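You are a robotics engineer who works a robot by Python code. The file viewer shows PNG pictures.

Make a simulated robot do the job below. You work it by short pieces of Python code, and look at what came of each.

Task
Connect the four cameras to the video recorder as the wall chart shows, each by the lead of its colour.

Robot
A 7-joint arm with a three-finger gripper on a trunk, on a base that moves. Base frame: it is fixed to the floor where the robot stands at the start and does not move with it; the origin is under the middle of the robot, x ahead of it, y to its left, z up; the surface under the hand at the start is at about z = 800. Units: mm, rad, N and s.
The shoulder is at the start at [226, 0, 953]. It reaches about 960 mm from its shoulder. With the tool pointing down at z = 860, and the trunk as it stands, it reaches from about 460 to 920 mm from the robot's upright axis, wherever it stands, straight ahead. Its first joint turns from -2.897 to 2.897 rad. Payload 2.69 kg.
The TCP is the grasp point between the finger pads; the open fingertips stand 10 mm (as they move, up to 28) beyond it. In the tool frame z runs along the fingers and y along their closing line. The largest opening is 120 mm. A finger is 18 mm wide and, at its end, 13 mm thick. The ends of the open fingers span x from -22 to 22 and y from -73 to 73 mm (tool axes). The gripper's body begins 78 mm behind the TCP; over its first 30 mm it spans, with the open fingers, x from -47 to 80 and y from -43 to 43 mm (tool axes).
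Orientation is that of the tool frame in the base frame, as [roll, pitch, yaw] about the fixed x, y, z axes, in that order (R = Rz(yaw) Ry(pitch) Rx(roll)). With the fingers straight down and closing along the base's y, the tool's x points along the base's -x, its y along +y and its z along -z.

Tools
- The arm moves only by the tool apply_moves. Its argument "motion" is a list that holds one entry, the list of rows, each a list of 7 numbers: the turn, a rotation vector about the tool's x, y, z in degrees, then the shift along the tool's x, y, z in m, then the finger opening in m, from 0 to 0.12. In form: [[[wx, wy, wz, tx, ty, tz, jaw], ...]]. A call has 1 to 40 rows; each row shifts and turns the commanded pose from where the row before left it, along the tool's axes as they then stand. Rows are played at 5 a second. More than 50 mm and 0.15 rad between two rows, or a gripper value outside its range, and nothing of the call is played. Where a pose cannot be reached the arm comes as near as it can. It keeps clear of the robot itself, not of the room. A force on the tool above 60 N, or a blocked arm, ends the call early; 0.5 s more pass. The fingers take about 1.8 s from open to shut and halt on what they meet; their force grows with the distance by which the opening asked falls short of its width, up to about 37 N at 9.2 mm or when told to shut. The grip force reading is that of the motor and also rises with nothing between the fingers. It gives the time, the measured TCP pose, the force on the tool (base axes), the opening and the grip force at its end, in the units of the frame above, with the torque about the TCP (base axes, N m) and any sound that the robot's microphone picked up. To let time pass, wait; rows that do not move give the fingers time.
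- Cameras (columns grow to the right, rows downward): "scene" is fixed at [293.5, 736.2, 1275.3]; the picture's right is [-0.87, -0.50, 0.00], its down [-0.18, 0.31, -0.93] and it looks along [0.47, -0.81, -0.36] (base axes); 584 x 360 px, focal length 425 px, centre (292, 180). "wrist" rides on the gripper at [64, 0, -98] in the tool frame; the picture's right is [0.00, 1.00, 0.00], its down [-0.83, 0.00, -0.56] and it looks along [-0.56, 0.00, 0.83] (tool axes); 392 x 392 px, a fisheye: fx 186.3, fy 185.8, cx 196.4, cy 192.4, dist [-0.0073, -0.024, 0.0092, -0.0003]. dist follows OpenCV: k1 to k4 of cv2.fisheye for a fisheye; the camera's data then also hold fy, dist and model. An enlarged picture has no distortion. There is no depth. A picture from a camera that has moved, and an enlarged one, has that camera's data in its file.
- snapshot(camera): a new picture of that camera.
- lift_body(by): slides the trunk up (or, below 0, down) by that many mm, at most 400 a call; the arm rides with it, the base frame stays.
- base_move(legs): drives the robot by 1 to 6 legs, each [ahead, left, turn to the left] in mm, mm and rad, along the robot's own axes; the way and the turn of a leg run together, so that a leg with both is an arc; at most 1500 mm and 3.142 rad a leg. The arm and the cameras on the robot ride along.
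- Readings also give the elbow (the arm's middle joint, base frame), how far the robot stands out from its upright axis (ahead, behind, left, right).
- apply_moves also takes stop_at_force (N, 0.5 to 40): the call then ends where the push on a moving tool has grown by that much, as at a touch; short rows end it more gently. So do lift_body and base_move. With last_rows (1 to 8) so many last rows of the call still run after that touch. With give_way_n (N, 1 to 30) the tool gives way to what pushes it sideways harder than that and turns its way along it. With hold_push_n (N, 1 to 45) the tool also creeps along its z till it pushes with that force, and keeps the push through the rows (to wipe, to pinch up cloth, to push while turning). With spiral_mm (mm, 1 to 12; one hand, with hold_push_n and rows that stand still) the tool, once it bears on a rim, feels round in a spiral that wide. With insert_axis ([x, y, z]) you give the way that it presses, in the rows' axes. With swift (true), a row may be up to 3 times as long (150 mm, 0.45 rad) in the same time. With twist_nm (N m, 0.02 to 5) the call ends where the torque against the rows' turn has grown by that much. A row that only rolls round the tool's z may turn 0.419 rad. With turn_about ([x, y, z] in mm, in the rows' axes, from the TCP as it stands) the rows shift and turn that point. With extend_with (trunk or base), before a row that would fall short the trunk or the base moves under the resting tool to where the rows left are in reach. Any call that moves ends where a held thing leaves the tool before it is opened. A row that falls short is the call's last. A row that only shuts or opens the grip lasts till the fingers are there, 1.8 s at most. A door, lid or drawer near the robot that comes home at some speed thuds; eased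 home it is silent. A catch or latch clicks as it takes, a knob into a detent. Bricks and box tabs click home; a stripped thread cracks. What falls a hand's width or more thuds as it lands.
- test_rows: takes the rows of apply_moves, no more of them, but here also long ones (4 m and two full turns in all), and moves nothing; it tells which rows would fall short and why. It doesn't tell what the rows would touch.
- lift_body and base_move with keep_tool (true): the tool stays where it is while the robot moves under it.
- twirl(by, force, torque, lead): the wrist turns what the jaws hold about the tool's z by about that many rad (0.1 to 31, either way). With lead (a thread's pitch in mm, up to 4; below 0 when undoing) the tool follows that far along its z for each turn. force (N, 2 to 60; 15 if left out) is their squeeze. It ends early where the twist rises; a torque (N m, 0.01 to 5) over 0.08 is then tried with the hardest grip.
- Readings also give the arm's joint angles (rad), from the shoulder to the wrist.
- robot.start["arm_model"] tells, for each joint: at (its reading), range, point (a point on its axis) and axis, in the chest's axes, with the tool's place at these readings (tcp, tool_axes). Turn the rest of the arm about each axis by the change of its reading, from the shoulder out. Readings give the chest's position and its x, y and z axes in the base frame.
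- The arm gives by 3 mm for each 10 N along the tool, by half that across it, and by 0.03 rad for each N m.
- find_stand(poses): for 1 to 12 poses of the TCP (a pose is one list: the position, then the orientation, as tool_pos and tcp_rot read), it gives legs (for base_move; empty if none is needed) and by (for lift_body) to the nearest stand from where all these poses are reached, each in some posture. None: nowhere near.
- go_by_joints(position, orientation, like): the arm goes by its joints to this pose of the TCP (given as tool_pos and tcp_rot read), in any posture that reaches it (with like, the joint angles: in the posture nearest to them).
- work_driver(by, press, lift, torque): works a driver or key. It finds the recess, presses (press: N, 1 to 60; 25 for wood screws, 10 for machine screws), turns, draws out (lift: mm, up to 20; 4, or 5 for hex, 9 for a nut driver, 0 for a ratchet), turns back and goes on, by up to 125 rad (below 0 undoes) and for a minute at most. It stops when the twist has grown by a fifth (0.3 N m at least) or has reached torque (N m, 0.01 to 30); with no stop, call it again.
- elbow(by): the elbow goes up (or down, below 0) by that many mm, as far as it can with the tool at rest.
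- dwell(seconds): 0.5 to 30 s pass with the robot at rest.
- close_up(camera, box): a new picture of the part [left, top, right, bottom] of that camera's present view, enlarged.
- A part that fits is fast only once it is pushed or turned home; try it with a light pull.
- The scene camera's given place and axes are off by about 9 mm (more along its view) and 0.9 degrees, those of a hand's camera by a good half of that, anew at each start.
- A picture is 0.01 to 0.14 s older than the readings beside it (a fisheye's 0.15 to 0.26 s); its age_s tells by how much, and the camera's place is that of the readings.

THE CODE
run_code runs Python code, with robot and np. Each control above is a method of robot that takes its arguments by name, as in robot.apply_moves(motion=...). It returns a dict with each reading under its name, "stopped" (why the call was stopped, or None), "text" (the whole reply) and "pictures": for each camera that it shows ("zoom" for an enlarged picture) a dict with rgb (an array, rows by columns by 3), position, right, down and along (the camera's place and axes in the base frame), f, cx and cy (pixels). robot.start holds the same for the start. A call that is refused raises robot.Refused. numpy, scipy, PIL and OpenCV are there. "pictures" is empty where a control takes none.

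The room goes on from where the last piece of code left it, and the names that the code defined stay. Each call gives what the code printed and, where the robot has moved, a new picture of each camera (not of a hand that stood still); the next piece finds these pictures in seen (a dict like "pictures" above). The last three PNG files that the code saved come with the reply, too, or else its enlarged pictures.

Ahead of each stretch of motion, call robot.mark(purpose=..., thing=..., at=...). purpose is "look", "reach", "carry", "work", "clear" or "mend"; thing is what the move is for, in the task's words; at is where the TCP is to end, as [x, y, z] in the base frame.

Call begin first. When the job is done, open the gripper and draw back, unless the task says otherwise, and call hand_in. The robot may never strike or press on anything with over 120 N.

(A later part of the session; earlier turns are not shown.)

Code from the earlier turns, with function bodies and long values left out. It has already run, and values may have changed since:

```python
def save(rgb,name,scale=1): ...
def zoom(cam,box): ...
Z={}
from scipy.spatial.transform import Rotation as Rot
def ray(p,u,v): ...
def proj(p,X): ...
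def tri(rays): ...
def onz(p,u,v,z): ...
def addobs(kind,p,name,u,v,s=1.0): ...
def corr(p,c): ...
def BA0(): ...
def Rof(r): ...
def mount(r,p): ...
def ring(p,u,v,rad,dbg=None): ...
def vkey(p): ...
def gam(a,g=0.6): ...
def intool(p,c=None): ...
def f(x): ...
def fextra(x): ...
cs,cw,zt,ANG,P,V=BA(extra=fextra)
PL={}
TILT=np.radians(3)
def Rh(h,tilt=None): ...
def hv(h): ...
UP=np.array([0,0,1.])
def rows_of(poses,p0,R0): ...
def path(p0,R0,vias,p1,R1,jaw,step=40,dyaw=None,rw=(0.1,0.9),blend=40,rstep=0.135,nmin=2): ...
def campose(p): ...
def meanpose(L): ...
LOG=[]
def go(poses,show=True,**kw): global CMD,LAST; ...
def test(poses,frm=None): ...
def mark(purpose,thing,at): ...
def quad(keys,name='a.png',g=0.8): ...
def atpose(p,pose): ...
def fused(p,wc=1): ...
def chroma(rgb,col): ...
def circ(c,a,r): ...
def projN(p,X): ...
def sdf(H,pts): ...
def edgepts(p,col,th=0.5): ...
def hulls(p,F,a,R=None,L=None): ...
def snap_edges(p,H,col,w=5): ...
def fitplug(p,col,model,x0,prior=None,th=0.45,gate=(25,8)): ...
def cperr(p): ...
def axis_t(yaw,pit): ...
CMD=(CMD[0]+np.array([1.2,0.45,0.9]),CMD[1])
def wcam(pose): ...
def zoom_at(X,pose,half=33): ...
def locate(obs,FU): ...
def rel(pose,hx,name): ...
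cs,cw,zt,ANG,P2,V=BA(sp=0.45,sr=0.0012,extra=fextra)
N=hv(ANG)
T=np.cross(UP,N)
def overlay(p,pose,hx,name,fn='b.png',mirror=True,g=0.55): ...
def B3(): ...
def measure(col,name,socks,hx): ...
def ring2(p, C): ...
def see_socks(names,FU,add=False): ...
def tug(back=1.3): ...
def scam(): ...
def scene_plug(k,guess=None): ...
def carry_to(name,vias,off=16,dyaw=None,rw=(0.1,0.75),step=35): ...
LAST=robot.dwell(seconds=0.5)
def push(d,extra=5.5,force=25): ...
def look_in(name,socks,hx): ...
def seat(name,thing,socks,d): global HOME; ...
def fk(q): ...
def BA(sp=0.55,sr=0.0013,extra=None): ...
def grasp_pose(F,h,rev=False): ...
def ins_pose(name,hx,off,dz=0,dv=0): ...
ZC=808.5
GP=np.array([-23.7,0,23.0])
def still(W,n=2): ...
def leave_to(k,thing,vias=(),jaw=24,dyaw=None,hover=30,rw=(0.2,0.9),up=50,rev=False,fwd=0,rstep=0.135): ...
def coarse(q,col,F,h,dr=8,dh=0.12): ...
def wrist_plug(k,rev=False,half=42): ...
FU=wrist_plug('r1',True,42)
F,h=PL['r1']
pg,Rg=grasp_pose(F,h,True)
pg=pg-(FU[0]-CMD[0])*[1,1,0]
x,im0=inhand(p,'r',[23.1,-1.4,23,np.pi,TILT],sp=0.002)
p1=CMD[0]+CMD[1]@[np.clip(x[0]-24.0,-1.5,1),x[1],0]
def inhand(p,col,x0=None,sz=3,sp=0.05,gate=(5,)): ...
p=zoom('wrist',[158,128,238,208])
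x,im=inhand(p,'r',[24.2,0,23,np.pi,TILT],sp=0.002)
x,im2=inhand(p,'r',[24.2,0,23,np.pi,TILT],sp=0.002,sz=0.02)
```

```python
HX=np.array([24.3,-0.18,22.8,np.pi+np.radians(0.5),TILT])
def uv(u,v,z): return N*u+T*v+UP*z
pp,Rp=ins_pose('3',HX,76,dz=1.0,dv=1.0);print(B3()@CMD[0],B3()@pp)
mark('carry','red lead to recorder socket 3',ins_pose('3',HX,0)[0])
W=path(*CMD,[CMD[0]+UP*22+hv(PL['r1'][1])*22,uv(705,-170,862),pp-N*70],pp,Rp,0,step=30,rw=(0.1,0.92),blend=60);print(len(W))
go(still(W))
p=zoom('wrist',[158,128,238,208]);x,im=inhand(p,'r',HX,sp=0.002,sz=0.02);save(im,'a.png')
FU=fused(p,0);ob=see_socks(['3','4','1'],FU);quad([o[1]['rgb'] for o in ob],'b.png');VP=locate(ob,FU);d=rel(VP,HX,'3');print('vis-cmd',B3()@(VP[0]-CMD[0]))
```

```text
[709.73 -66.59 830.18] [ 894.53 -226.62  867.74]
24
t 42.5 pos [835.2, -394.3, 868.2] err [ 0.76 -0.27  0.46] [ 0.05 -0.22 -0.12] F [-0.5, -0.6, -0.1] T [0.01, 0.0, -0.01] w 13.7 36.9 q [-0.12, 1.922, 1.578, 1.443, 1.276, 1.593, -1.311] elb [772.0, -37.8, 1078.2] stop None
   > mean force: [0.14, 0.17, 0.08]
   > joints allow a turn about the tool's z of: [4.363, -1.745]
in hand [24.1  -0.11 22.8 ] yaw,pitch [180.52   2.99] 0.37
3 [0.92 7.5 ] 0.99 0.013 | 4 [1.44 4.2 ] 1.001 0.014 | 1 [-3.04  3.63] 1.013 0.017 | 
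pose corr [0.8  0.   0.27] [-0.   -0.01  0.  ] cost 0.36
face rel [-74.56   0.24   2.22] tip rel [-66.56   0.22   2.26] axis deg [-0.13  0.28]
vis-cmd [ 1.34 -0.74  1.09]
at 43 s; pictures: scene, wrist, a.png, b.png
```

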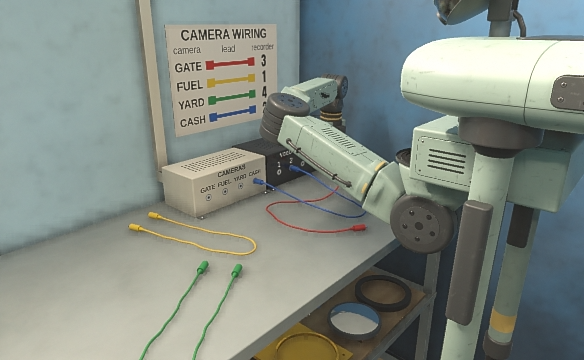

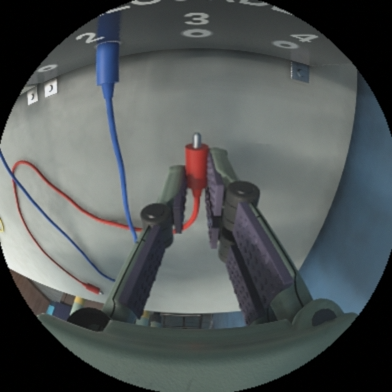

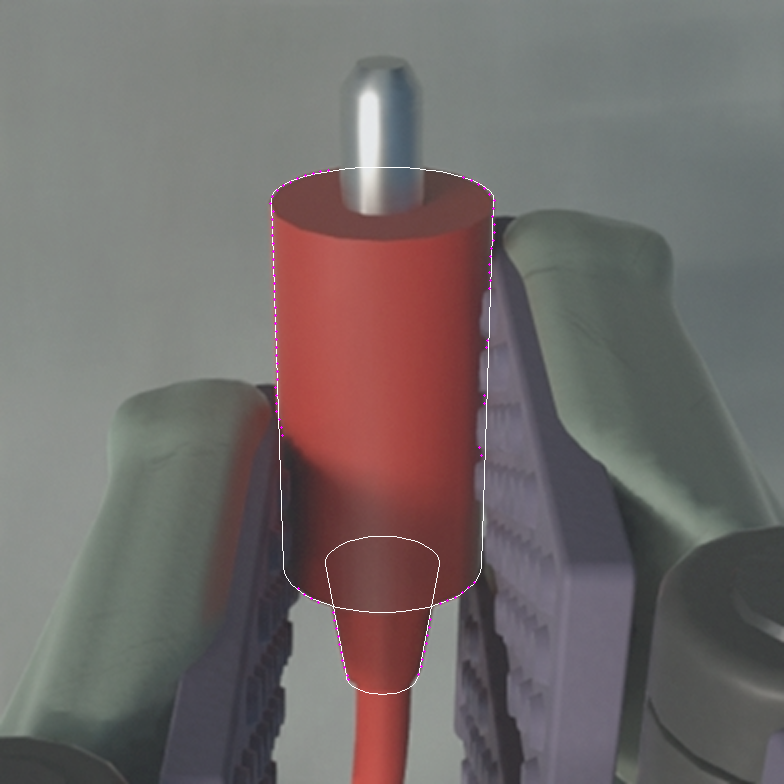

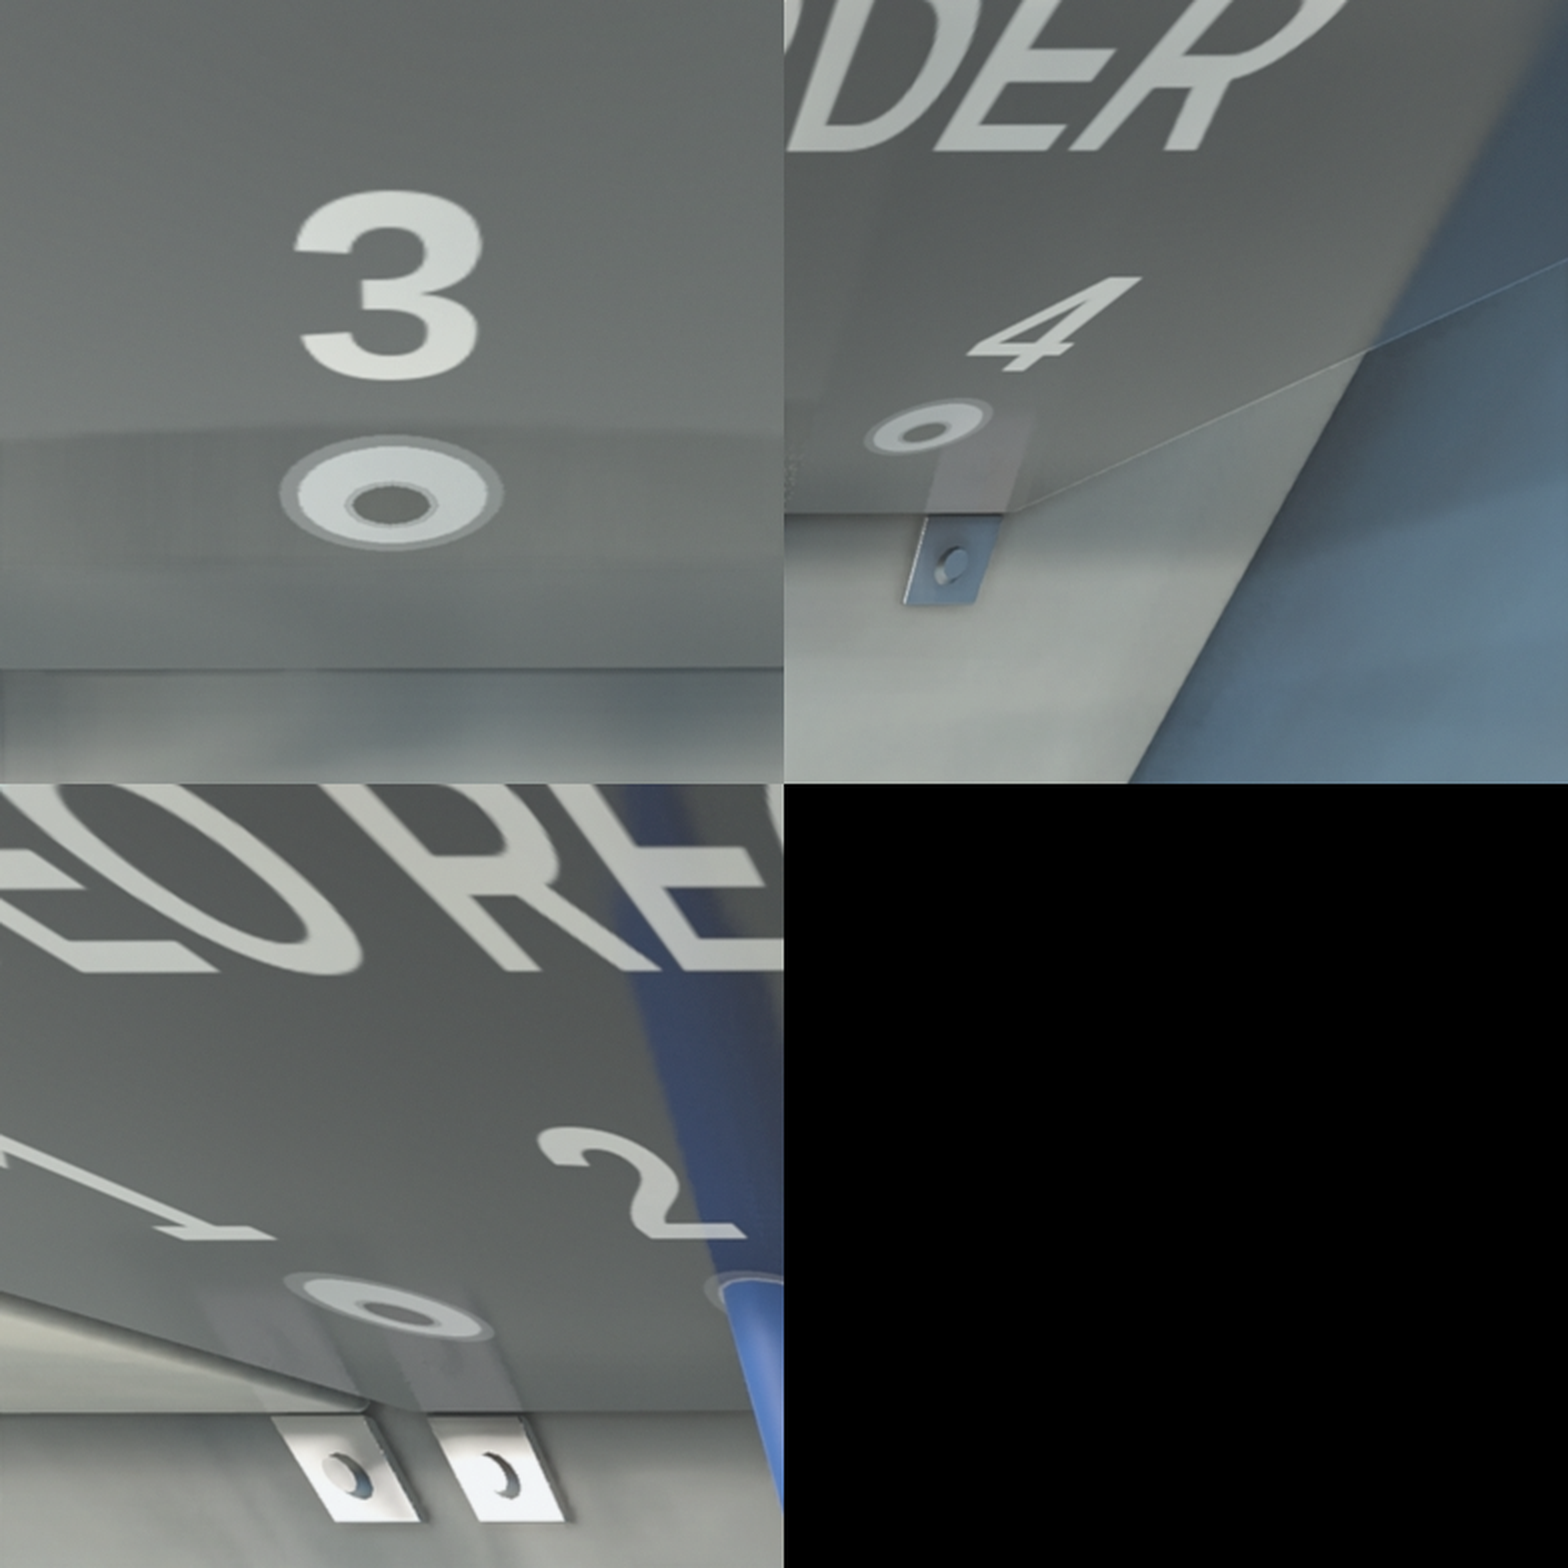

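```python
HX=x
ob=[(k,p_,c,0.001) for k,p_,c,e in ob]
VP=locate(ob,FU);d=rel(VP,HX,'3');print('vis-cmd',B3()@(VP[0]-CMD[0]),np.degrees(B3()@Rot.from_matrix(VP[1]@CMD[1].T).as_rotvec()))
VP=locate(ob,fused(p,2));d=rel(VP,HX,'3');print('vis-cmd',B3()@(VP[0]-CMD[0]),np.degrees(B3()@Rot.from_matrix(VP[1]@CMD[1].T).as_rotvec()))
for (c,r) in LOG:
    a,b,_=fk(r['joint angles']);print(r['time_s'],B3()@(a-c[0]),B3()@(np.array(r['tool_pos'])-c[0]),np.degrees(B3()@Rot.from_matrix(b@c[1].T).as_rotvec()),r['chest position'])
```

```text
pose corr [ 1.38 -0.21 -1.43] [-0.04  0.02  0.05] cost 2.51
face rel [-74.15   0.07   0.49] tip rel [-66.15   0.06   0.53] axis deg [-0.05  0.28]
vis-cmd [ 1.95 -0.84 -0.61] [ 0.05 -0.26 -0.08]
pose corr [ 1.61 -0.71 -0.77] [-0.02  0.01  0.  ] cost 1.95
face rel [-74.15   0.07   0.68] tip rel [-66.15   0.07   0.7 ] axis deg [-0.04  0.15]
vis-cmd [ 2.   -0.84 -0.36] [ 0.03 -0.13 -0.06]
5.2 [0.52 0.97 1.09] [0.96 1.31 0.45] [-0.05 -0.   -0.1 ] [337.2, 42.5, 952.7]
6.5 [1.17 2.55 3.26] [1.59 1.51 1.8 ] [ 0.13 -0.09  0.15] [336.9, 42.5, 952.8]
7.7 [-0.31  2.36  1.98] [ 0.82  0.84 -0.6 ] [ 0.54 -0.24  0.07] [337.0, 42.6, 952.7]
11.4 [-0.34  1.54 -0.23] [ 0.06  0.06 -2.1 ] [ 0.05 -0.01 -0.13] [337.2, 42.5, 952.7]
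12.4 [-0.22  1.15  0.91] [ 0.01  0.02 -1.09] [-0.02 -0.01 -0.08] [337.2, 42.5, 952.7]
14.3 [-3.42  0.74  0.31] [-4.97  0.29 -1.52] [-0.    0.83 -0.18] [336.8, 42.6, 952.7]
15.0 [-5.73  0.45 -0.43] [-8.13  0.13 -1.32] [ 0.18  1.3  -0.12] [336.2, 42.9, 952.8]
16.5 [0.98 1.36 0.11] [-0.37  0.25 -1.92] [-0.01 -0.06  0.01] [336.4, 43.2, 952.8]
18.2 [1.7  1.4  0.53] [ 1.87  0.28 -1.72] [ 0.03 -0.01 -0.11] [336.3, 43.2, 952.8]
21.9 [-0.37  1.1   0.8 ] [ 0.76  0.68 -1.03] [-0.12  0.18 -0.15] [336.3, 43.2, 952.8]
22.9 [-0.23  0.78  0.73] [-1.35  0.54 -0.52] [ 0.09 -0.09  0.18] [336.3, 43.2, 952.8]
24.0 [0.29 0.96 2.62] [-0.01 -0.64  1.97] [ 0.04 -0.23  0.21] [336.1, 43.1, 952.8]
25.1 [-0.22  0.31  0.93] [-0.1  -0.84 -1.03] [ 0.21 -0.11  0.1 ] [336.3, 43.2, 952.8]
27.4 [-0.69  0.89  0.52] [-0.19  0.35  0.32] [-0.25  0.03  0.19] [336.3, 43.2, 952.8]
29.9 [-4.93  1.44 -0.24] [-4.98 -0.66  0.35] [0.2  0.77 0.16] [335.4, 42.8, 952.8]
31.0 [0.56 1.62 0.34] [ 0.48 -1.13 -0.95] [ 0.04 -0.5   0.31] [337.1, 41.6, 952.8]
31.6 [-0.92  1.27  0.77] [-0.16 -0.44 -2.05] [0.09 0.2  0.26] [336.8, 41.7, 952.9]
34.5 [-0.15  1.29 -0.1 ] [ 0.14  0.94 -1.53] [ 0.06 -0.16 -0.02] [336.7, 43.5, 954.4]
36.0 [-0.04  1.04 -0.43] [-0.01 -0.16 -0.93] [ 0.15 -0.    0.14] [336.7, 43.5, 954.4]
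37.2 [0.09 1.14 0.14] [ 1.93  0.19 -1.08] [ 0.05 -0.13  0.12] [336.7, 43.5, 954.4]
42.5 [0.85 1.03 0.81] [ 0.8  -0.11  0.46] [-0.02 -0.24 -0.11] [336.7, 43.5, 954.5]
at 43 s; pictures: none, as the robot has not moved
```

```python
def fkface(): a,b,_=fk(LAST['joint angles']);return B3()@(a+b@HX[:3])
d0=np.array([-74.15,0.2,0.55]);K0=fkface()
p1=CMD[0]+B3().T@(np.array([-15,0,0])-d0)
go(still(path(*CMD,[],p1,CMD[1],0,step=18),1))
d=d0+fkface()-K0;print(d)
if abs(d[1])<1.2 and abs(d[2])<1.2:
    d[1:]*=0.7
    mark('work','red lead into recorder socket 3',CMD[0]-B3().T@d)
    HOME,r=push(d,force=22);print(d0+fkface()-K0,B3()@LAST['wrist_force'])
```

```text
t 44.2 pos [893.8, -405.2, 866.7] err [ 1.35  0.38 -0.49] [ 0.05 -0.22 -0.12] F [-0.1, 0.3, -0.3] T [-0.02, -0.03, -0.01] w 13.7 37.1 q [-0.042, 1.89, 1.62, 1.199, 1.307, 1.62, -1.141] elb [769.1, -62.4, 1064.7] stop None
   > joints allow a turn about the tool's z of: [4.014, -1.92]
[-15.44   0.45  -0.91]
t 46.1 pos [908.6, -408.1, 868.0] err [-4.34  1.81  0.17] [ 0.48  0.74 -0.28] F [-13.6, 7.8, -1.4] T [0.16, 0.36, 0.11] w 13.7 36.2 q [0.0, 1.876, 1.632, 1.091, 1.307, 1.646, -1.075] elb [766.4, -75.7, 1061.1] stop None
   > joints allow a turn about the tool's z of: [4.014, -1.92]
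   > heard: snap
[-0.57 -1.25 -1.36] [-14.84   5.05  -1.4 ]
at 46 s; pictures: scene, wrist
```

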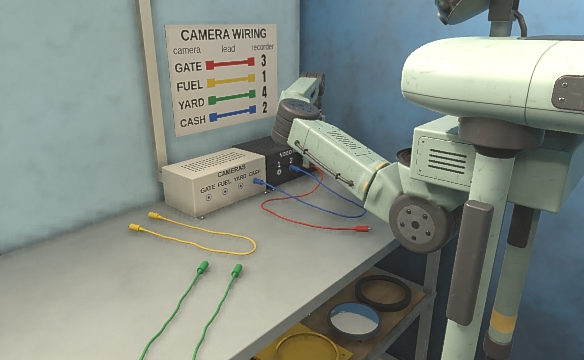

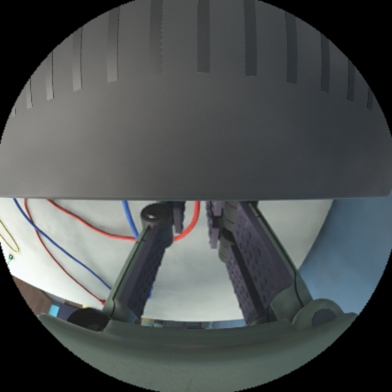

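```python
HOME=HOME+T*0.6
tug(1.6);print(d0+fkface()-K0,B3()@LAST['wrist_force'])
def scene_plug(k,px=None,h=None,dh=0.5):
    F,h0=PL[k];h=h0 if h is None else h
    if px is not None: F=onz(scam(),*px,zt+8)+hv(h)*14
    F=np.r_[F[:2],zt+8];c=proj(scam(),F-hv(h)*14)
    p=corr(zoom('scene',[float(c[0]-20),float(c[1]-12.3),float(c[0]+20),float(c[1]+12.3)]),cs)
    F1,h1=coarse(p,k[0],F,h,dh=dh)
    x,e,im=fitplug(p,k[0],lambda x:(np.r_[x[:2],zt+8],hv(x[2])),[*F1[:2],h1],gate=(15,8));print(k,x[:2],np.degrees(x[2]),e,'was',PL[k][0],np.degrees(PL[k][1]))
    PL[k]=(np.r_[x[:2],ZC],x[2]);return im
save(scene_plug('r2',(362,229)),'a.png')
```

```text
t 47.2 pos [908.8, -407.8, 865.6] err [ 2.71  0.16 -2.23] [-0.09 -0.25 -0.24] F [4.5, -2.5, -2.3] T [-0.02, 0.04, -0.08] w 13.7 36.5 q [-0.017, 1.881, 1.628, 1.129, 1.314, 1.625, -1.094] elb [766.3, -70.0, 1063.8] stop None
   > mean force: [2.82, -1.81, -2.34]
   > joints allow a turn about the tool's z of: [4.014, -1.92]
pull [ 3.11 -1.24 -2.34]
[-0.2  -1.6  -2.69] [ 4.9  -1.59 -2.3 ]
r2 [ 604.93 -148.29] -152.55923216060881 0.2530305390934444 was [ 619.66 -154.37  808.5 ] -144.6038112837728
at 47 s; pictures: scene, wrist, a.png
```

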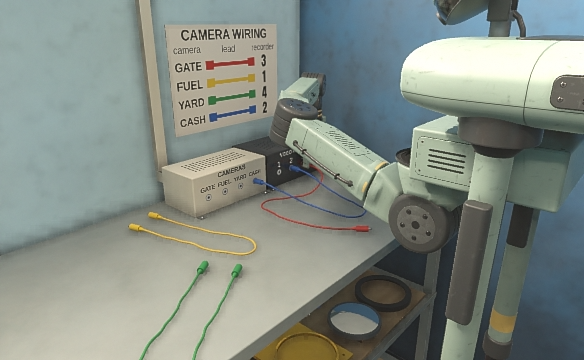

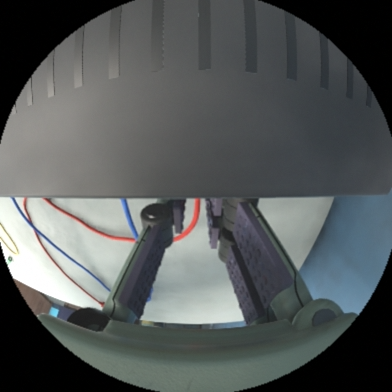

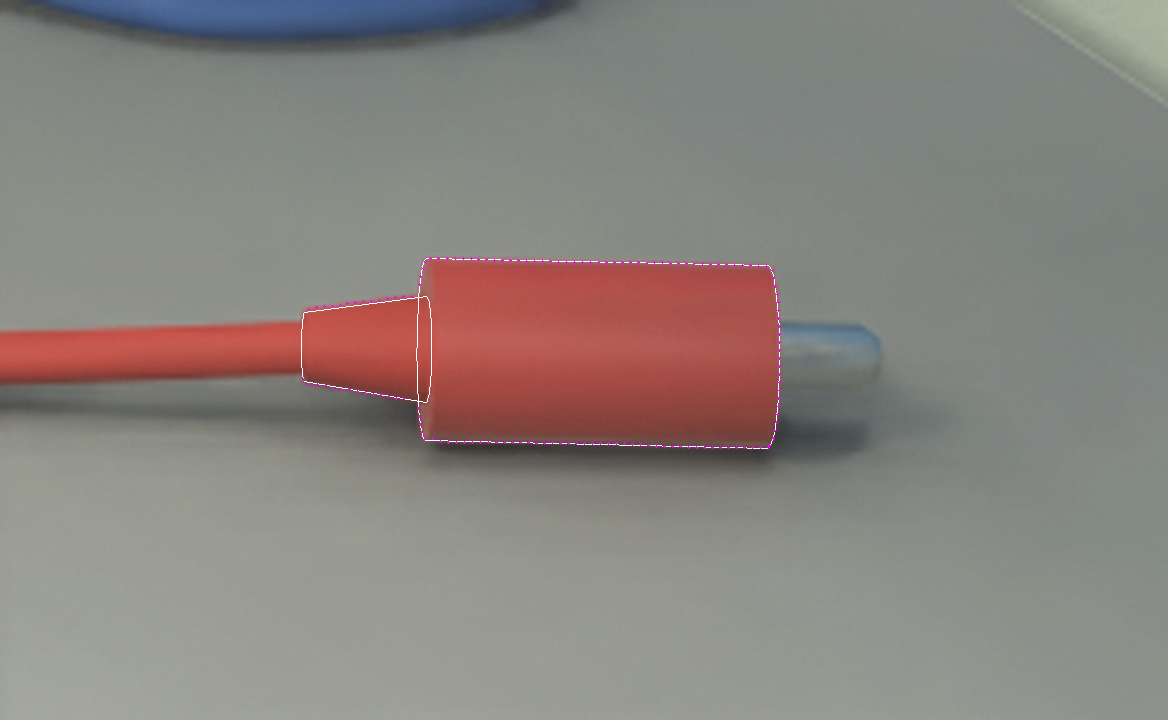

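```python
GP=np.array([-23.5,0,23.0])
leave_to('r2','red lead, second plug',rw=(0.25,0.9))
FU=wrist_plug('r2')
```

```text
t 51.9 pos [627.1, -136.0, 859.4] err [ 0.27  0.92 -0.84] [ 0.12 -0.16  0.12] F [0.9, 0.3, 0.3] T [-0.02, 0.03, 0.0] w 23.8 0.0 q [-0.909, 1.885, 1.127, 2.508, 0.997, 1.529, -2.335] elb [705.8, 226.2, 1078.9] stop None
   > mean force: [-0.41, 0.09, 0.11]
   > joints allow a turn about the tool's z of: [5.585, -0.873]
r2 [ 604.67 -149.31] -152.6466830250802 0.21 free z 808.4 was [ 604.93 -148.29  808.5 ] -152.55923216060881 fu-cmd [ 0.13  0.04 -0.06]
at 52 s; pictures: scene, wrist, a.png
```

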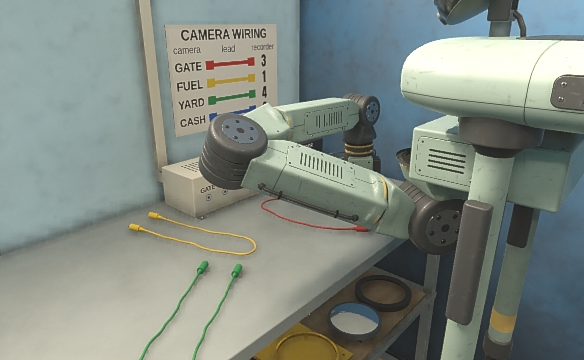

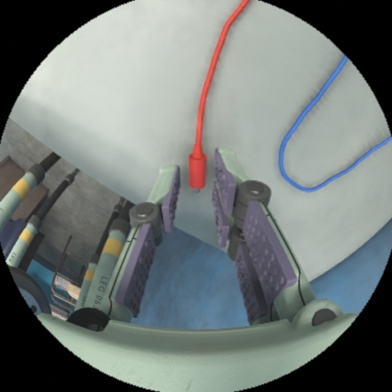

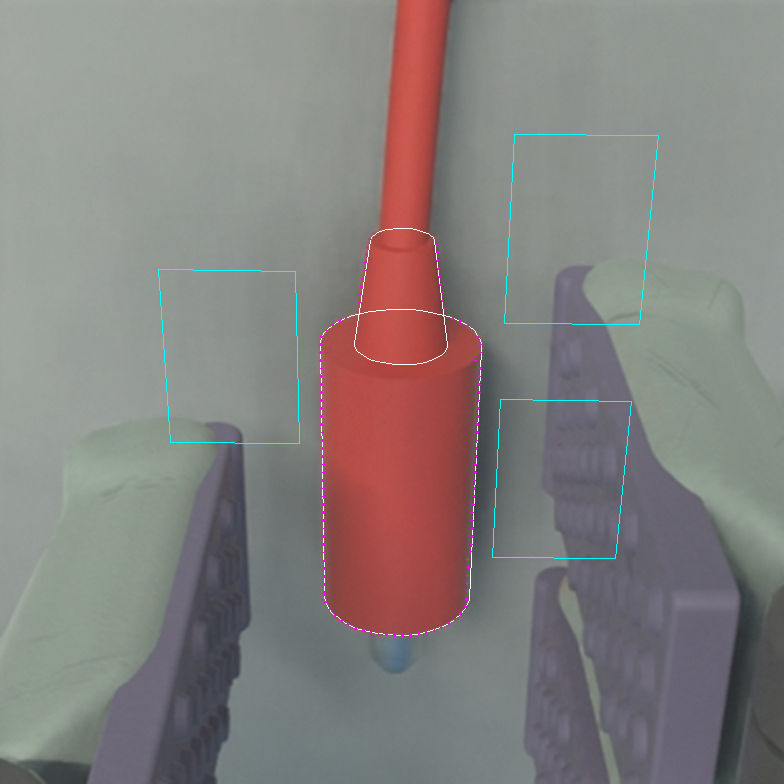

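```python
def pick(k,thing):
    global HX
    F,h=PL[k];pg,Rg=grasp_pose(F,h);pg=pg-(FU[0]-CMD[0])*[1,1,0]
    mark('reach',thing,pg)
    go(still(path(*CMD,[],pg,Rg,20.5,step=12,rw=(0,0.5))))
    p=zoom('wrist',[158,145,238,225]);x,im0=inhand(p,k[0],[*GP,0,TILT],sp=0.002,gate=(12,5))
    if abs(x[2]-GP[2])>1.8 or abs(x[0]-GP[0])>3 or abs(x[3])>0.08: save(im0,'a.png');print('not closed');return
    dx=np.array([x[0]-GP[0],x[1],0])
    if abs(dx[0])>0.6 or abs(dx[1])>1.2:
        p1=CMD[0]+CMD[1]@dx;go([(p1,CMD[1],20.5),(p1,CMD[1],20.5),(p1,CMD[1],0)])
    else: go([(CMD[0],CMD[1],0)])
    p=zoom('wrist',[158,145,238,225]);x1,im=inhand(p,k[0],[GP[0],0,x[2],0,TILT],sp=0.002)
    HX,im=inhand(p,k[0],[x1[0],x1[1],(x[2]+x1[2])/2,0,TILT],sp=0.002,sz=0.02);HX[3]*=0.5;save(np.hstack([im0,im]),'a.png')
pick('r2','red lead, second plug')
```

```text
t 53.3 pos [626.7, -138.2, 829.9] err [ 0.25 -0.18 -0.34] [ 0.12 -0.03  0.32] F [0.0, 0.5, 0.3] T [0.01, -0.05, 0.03] w 20.7 0.1 q [-0.899, 1.873, 1.222, 2.545, 1.082, 1.475, -2.351] elb [714.5, 220.5, 1074.9] stop None
   > mean force: [-0.27, -0.33, -0.49]
   > joints allow a turn about the tool's z of: [5.585, -0.698]
in hand [-23.46  -0.65  23.41] yaw,pitch [-0.07  2.97] 0.25
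t 54.3 pos [626.7, -138.2, 829.7] err [ 0.25 -0.18 -0.54] [ 0.12 -0.03  0.32] F [-0.4, 0.0, 0.4] T [-0.01, 0.03, -0.02] w 14.9 36.9 q [-0.899, 1.873, 1.222, 2.545, 1.082, 1.475, -2.351] elb [714.5, 220.5, 1074.9] stop None
   > mean force: [-0.21, -0.48, -0.16]
   > joints allow a turn about the tool's z of: [5.585, -0.698]
in hand [-23.61  -0.19  23.24] yaw,pitch [-0.34  2.99] 0.37
in hand [-23.68  -0.19  23.32] yaw,pitch [-0.35  2.99] 0.31
at 54 s; pictures: scene, wrist, a.png
```

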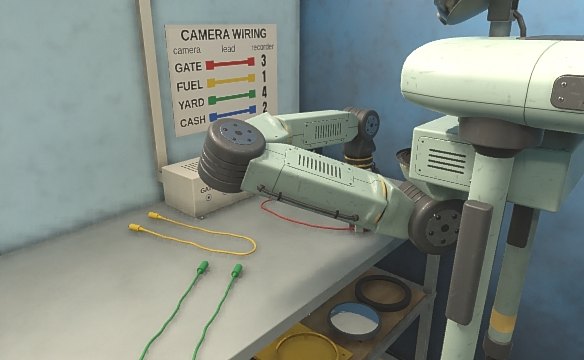

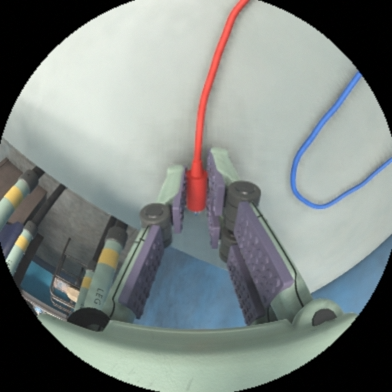

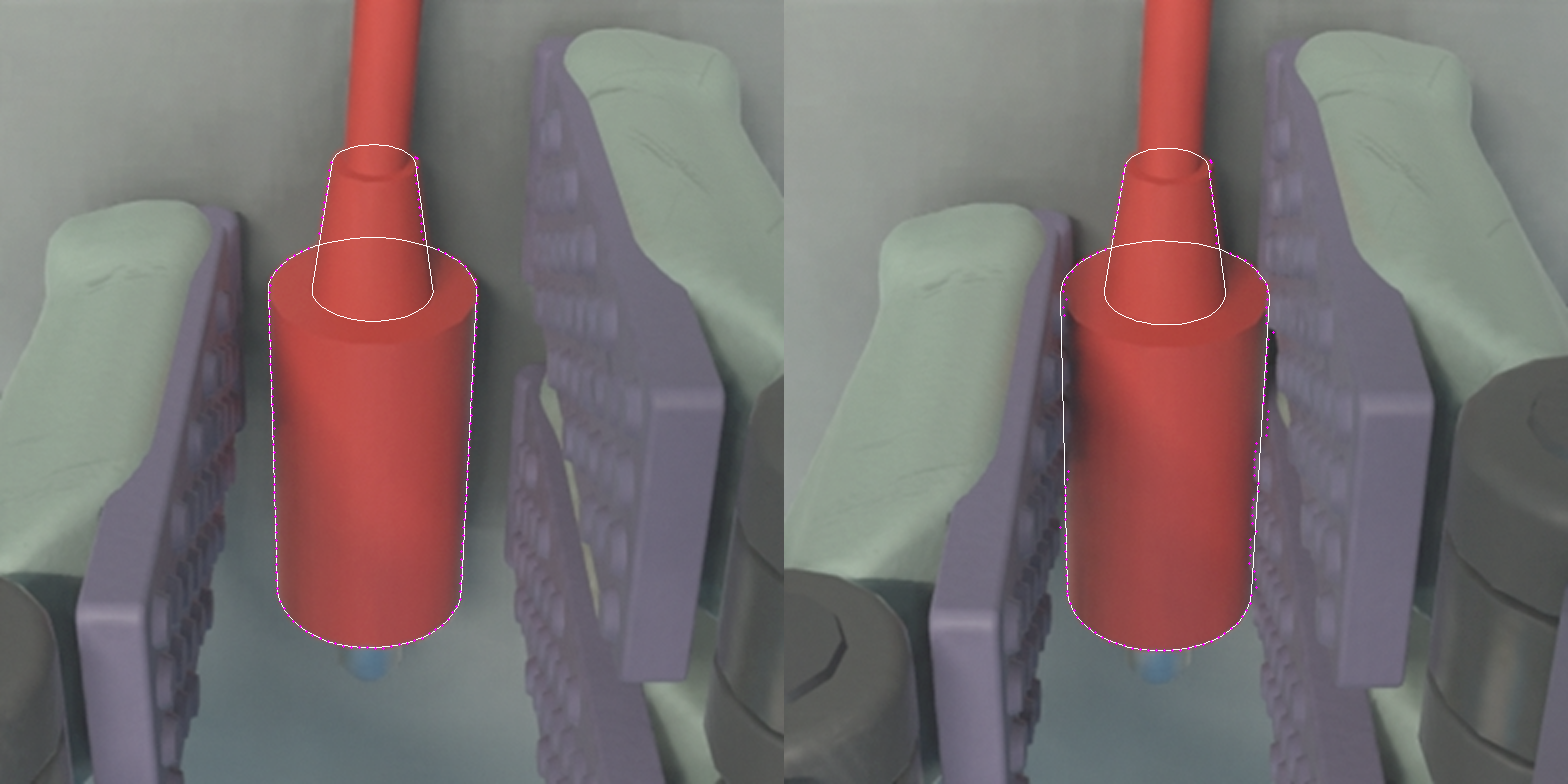

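```python
def carry_to(name,vias,off=16,dyaw=None,rw=(0.1,0.75),step=35,blend=50,rstep=0.14):
    pp,Rp=ins_pose(name,HX,off,dz=1.0,dv=1.1)
    return still(path(*CMD,[*vias,pp-N*35+UP*2],pp,Rp,0,step=step,rw=rw,dyaw=dyaw,blend=blend,rstep=rstep))
dy=(ANG-PL['r2'][1])%(2*np.pi)-2*np.pi
W=carry_to('GATE',[CMD[0]+UP*30+T*10+N*5,uv(690,110,875),uv(800,158,875)],dyaw=dy,rw=(0.08,0.87),step=30,blend=60,rstep=0.148);print(len(W),dy)
t=robot.test_rows(motion=[rows_of(W[::2],*CMD)])['text'];print(t)
if t.startswith('every'):
    mark('carry','red lead to camera socket GATE',ins_pose('GATE',HX,0)[0])
    go(W)
    VP,HX,d=measure('r','GATE',['GATE','YARD'],HX)
```

```text
40 -3.8120576742909495
every row is in reach
t 62.4 pos [967.2, -30.9, 867.0] err [-0.19 -1.1  -1.3 ] [0.17 0.09 0.03] F [-0.7, -0.3, -0.2] T [0.0, 0.0, -0.01] w 14.9 36.9 q [-0.925, 1.759, 1.365, 1.634, 1.401, 1.726, 2.4] elb [718.4, 236.3, 1029.1] stop None
   > mean force: [0.41, -0.21, 0.24]
   > joints allow a turn about the tool's z of: [0.524, -5.411]
GATE [-5.4  -2.99] 1.001 0.005 | YARD [-6.73 -2.93] 1.003 0.006 | 
pose corr [ 1.07  0.45 -0.41] [-0.03  0.01  0.05] cost 1.26
in hand [-23.68   0.07  23.32] yaw,pitch [-0.08  2.46] 0.49
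vis-cmd [ 0.14 -0.35 -0.97]
face rel [-15.93   1.06  -0.05] tip rel [-7.93  1.09 -0.  ] axis deg [0.15 0.35]
at 62 s; pictures: scene, wrist, a.png
```

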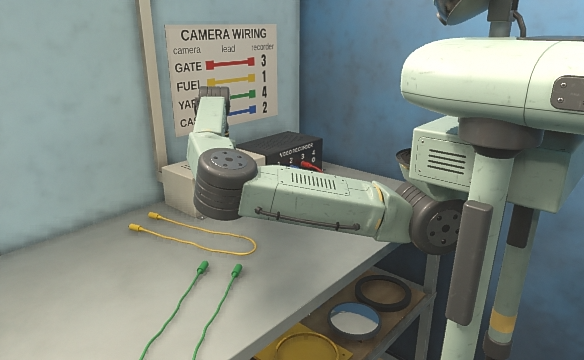

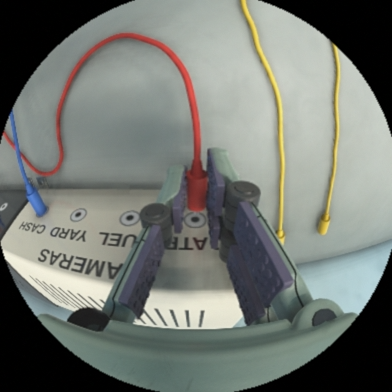

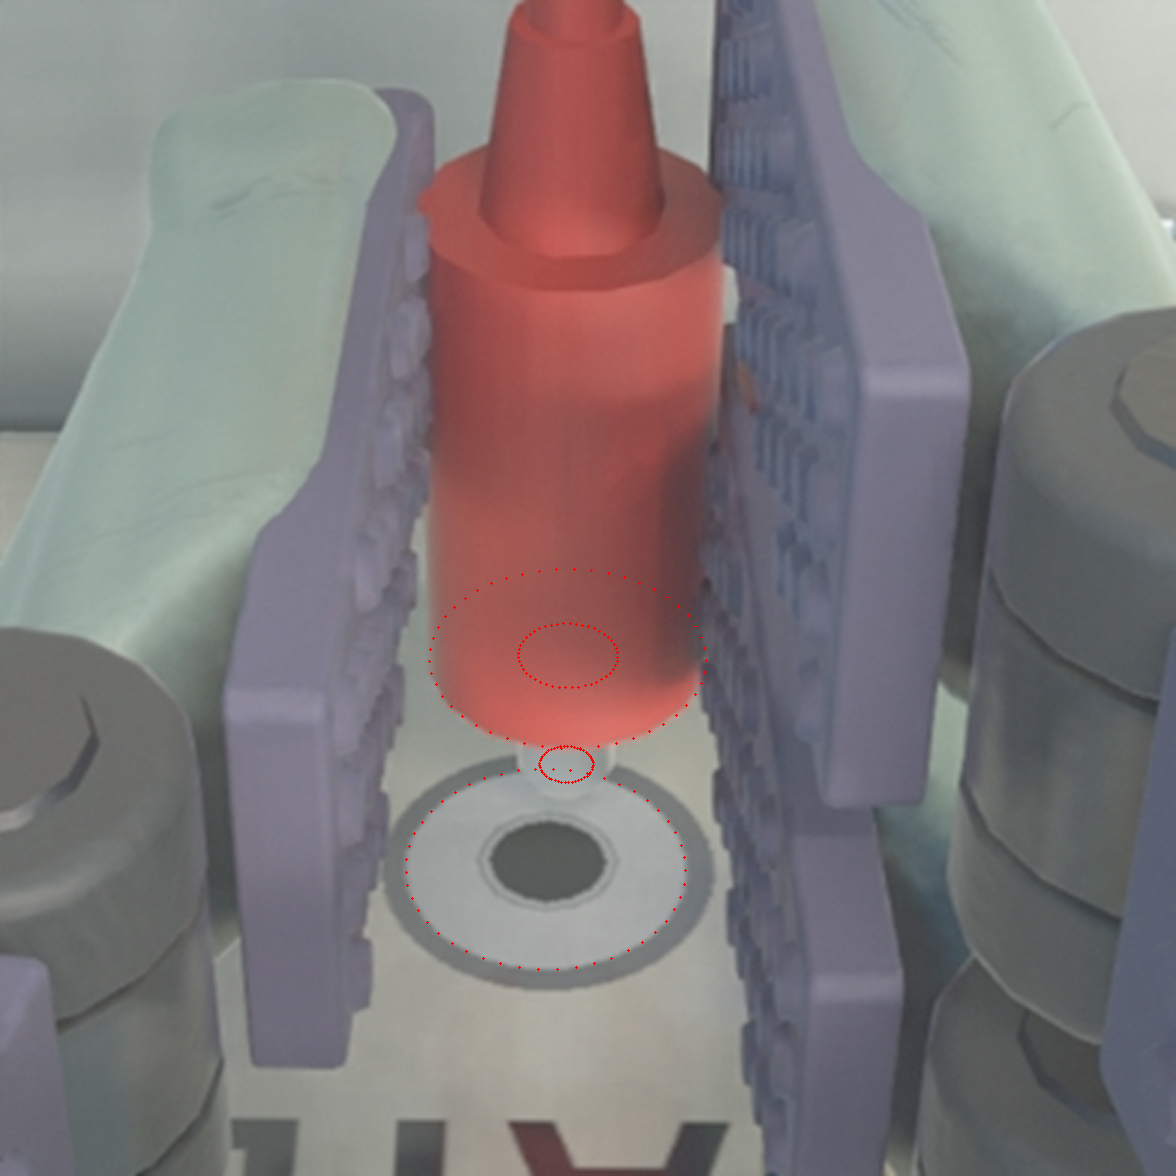

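```python
d[1]-=0.4;d[2]+=0.3
e=seat('GATE','red lead into camera socket GATE',['FUEL','YARD'],d)
save(np.vstack([scene_plug('y1'),scene_plug('y2')]),'b.png',0.6)
```

```text
t 64.6 pos [982.7, -34.4, 868.5] err [-5.59  0.16  0.45] [ 0.45  0.97 -0.02] F [-16.3, 2.9, -0.1] T [0.05, 0.27, -0.01] w 14.9 36.5 q [-0.874, 1.761, 1.382, 1.548, 1.405, 1.738, 2.44] elb [726.7, 218.0, 1026.7] stop None
   > joints allow a turn about the tool's z of: [0.524, -5.585]
   > heard: snap
FUEL [-7.78  3.99] 1.006 0.003 | YARD [-6.6   2.51] 1.008 0.005 | 
pose corr [ 0.1   0.79 -0.75] [0.01 0.   0.01] cost 0.63
F table [-16.55  -0.28  -0.1 ] vis-cmd [-5.14 -0.37  0.03]
face rel [-0.14  0.43  0.3 ] tip rel [7.86 0.45 0.21] axis deg [ 0.12 -0.59]
t 65.7 pos [982.4, -34.4, 867.1] err [ 0.78 -1.14 -0.95] [ 0.   -0.17  0.14] F [4.0, -2.2, -0.1] T [-0.01, -0.05, -0.05] w 14.9 36.8 q [-0.89, 1.759, 1.375, 1.573, 1.414, 1.721, 2.429] elb [724.6, 226.2, 1028.2] stop None
   > mean force: [3.55, -1.64, -0.46]
   > joints allow a turn about the tool's z of: [0.524, -5.585]
pull [ 3.8  -0.93 -0.46]
FUEL [-2.59  0.84] 0.998 0.006 | YARD [-1.44  0.82] 0.999 0.005 | 
pose corr [-0.08  0.4   0.01] [ 0.   -0.   -0.01] cost 0.12
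F table [ 4.35 -1.39 -0.1 ] vis-cmd [ 1.13 -0.38 -0.64]
face rel [-0.22  0.39  0.13] tip rel [7.78 0.43 0.21] axis deg [0.24 0.57]
y1 [1121.14   60.35] 3.7206568667041013 0.40700624883047 was [1123.07   61.37  808.5 ] 6.349921280214254
y2 [1108.36  132.06] 6.195955513623122 0.43177400346178274 was [1109.7   132.64  808.5 ] 6.9997501220003295
at 66 s; pictures: scene, wrist, a.png, b.png
```

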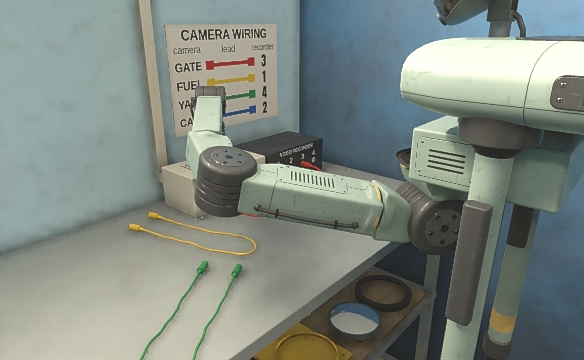

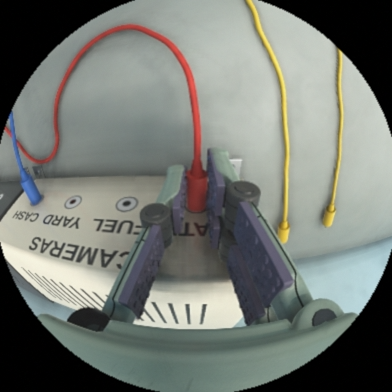

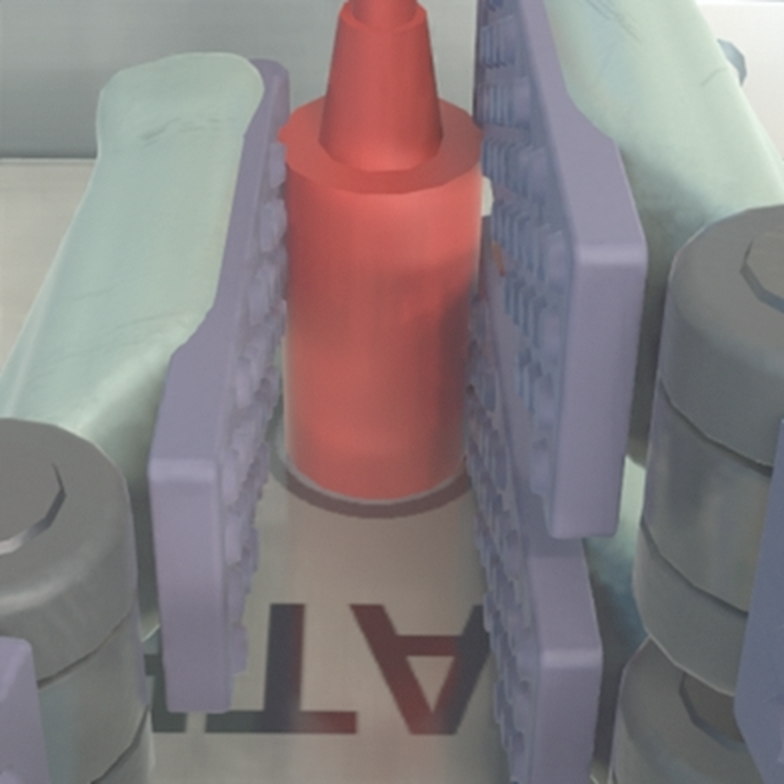

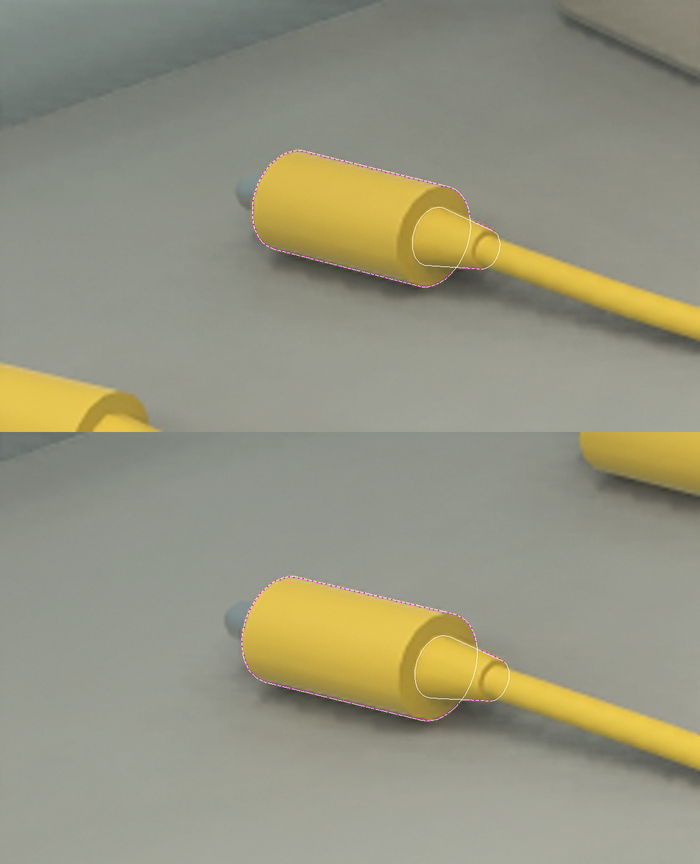

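```python
print('box corner',B3()@P['topL'])
for u,v in [(153,150),(168,150)]:
    o,dd=ray(scam(),u,v);print('duct',[B3()@(o+dd*(U_-o@N)/(dd@N)) for U_ in (1145,1168)])
pg,Rg=grasp_pose(*PL['y1']);print(B3()@pg)
t=robot.test_rows(motion=[rows_of([(uv(945,265,915),Rg,24),(pg+UP*60,Rg,24),(pg,Rg,24)],*CMD)])['text'];print(t)
if t.startswith('every'):
    leave_to('y1','yellow lead, first plug',vias=[uv(950,262,908)],up=42)
    FU=wrist_plug('y1')
```

```text
box corner [998.19 198.83 907.79]
duct [array([1145.  ,  212.95,  958.74]), array([1168.  ,  199.81,  951.48])]
duct [array([1145.  ,  168.24,  948.99]), array([1168.  ,  154.07,  941.5 ])]
[1064.88  268.04  830.24]
every row is in reach
t 69.4 pos [1096.8, 59.5, 859.2] err [ 0.27  0.75 -1.04] [-0.04  0.02 -0.08] F [0.4, -0.6, 0.0] T [0.03, 0.03, 0.01] w 24.5 0.0 q [-0.752, 1.752, 1.457, 1.005, 1.501, 1.717, 2.621] elb [751.3, 184.6, 1023.3] stop None
   > mean force: [-0.01, -0.66, 0.04]
   > joints allow a turn about the tool's z of: [0.349, -5.585]
y1 [1122.61   59.74] 3.7066908919990227 0.49 free z 809.6 was [1121.14   60.35  808.5 ] 3.7206568667041013 fu-cmd [-0.26  0.07 -0.33]
at 69 s; pictures: scene, wrist, a.png
```

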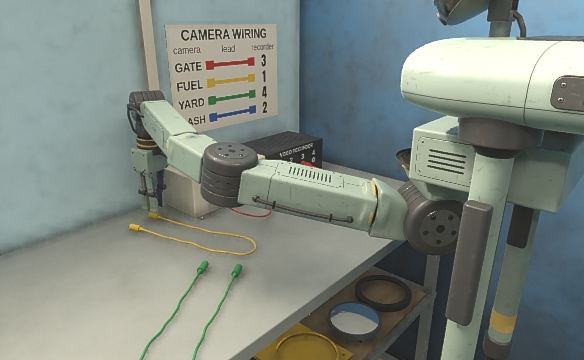

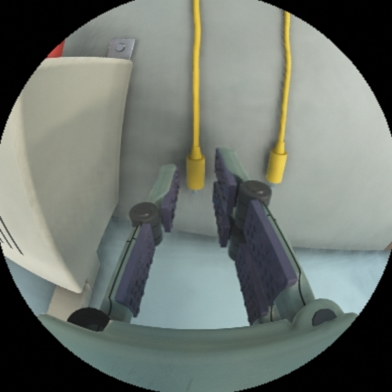

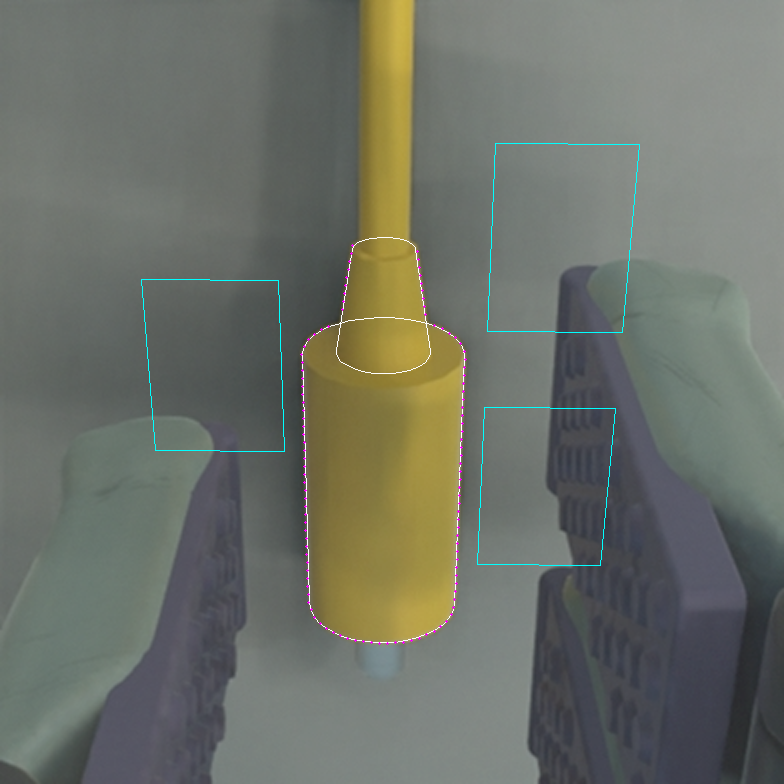

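```python
pick('y1','yellow lead, first plug')
```

```text
t 70.7 pos [1098.0, 58.2, 830.3] err [-0.25  0.13  0.06] [-0.04  0.02 -0.06] F [-0.2, 0.2, 0.2] T [-0.03, 0.01, 0.02] w 20.4 0.1 q [-0.759, 1.714, 1.478, 1.026, 1.52, 1.679, 2.615] elb [751.7, 189.2, 1007.5] stop None
   > mean force: [-0.05, 0.12, -0.33]
   > joints allow a turn about the tool's z of: [0.349, -5.585]
in hand [-22.26  -0.53  22.85] yaw,pitch [-0.    3.04] 0.32
t 72.1 pos [1097.5, 57.3, 829.5] err [ 0.45 -0.16 -0.67] [-0.04  0.02 -0.06] F [0.5, -0.3, -0.4] T [0.01, -0.05, 0.01] w 15.0 36.6 q [-0.763, 1.714, 1.478, 1.035, 1.52, 1.677, 2.608] elb [751.7, 191.6, 1007.7] stop None
   > mean force: [0.17, 0.07, 0.29]
   > joints allow a turn about the tool's z of: [0.349, -5.585]
in hand [-23.26  -0.15  22.7 ] yaw,pitch [-0.19  2.99] 0.37
in hand [-23.31  -0.15  22.77] yaw,pitch [-0.21  2.99] 0.35
at 72 s; pictures: scene, wrist, a.png
```

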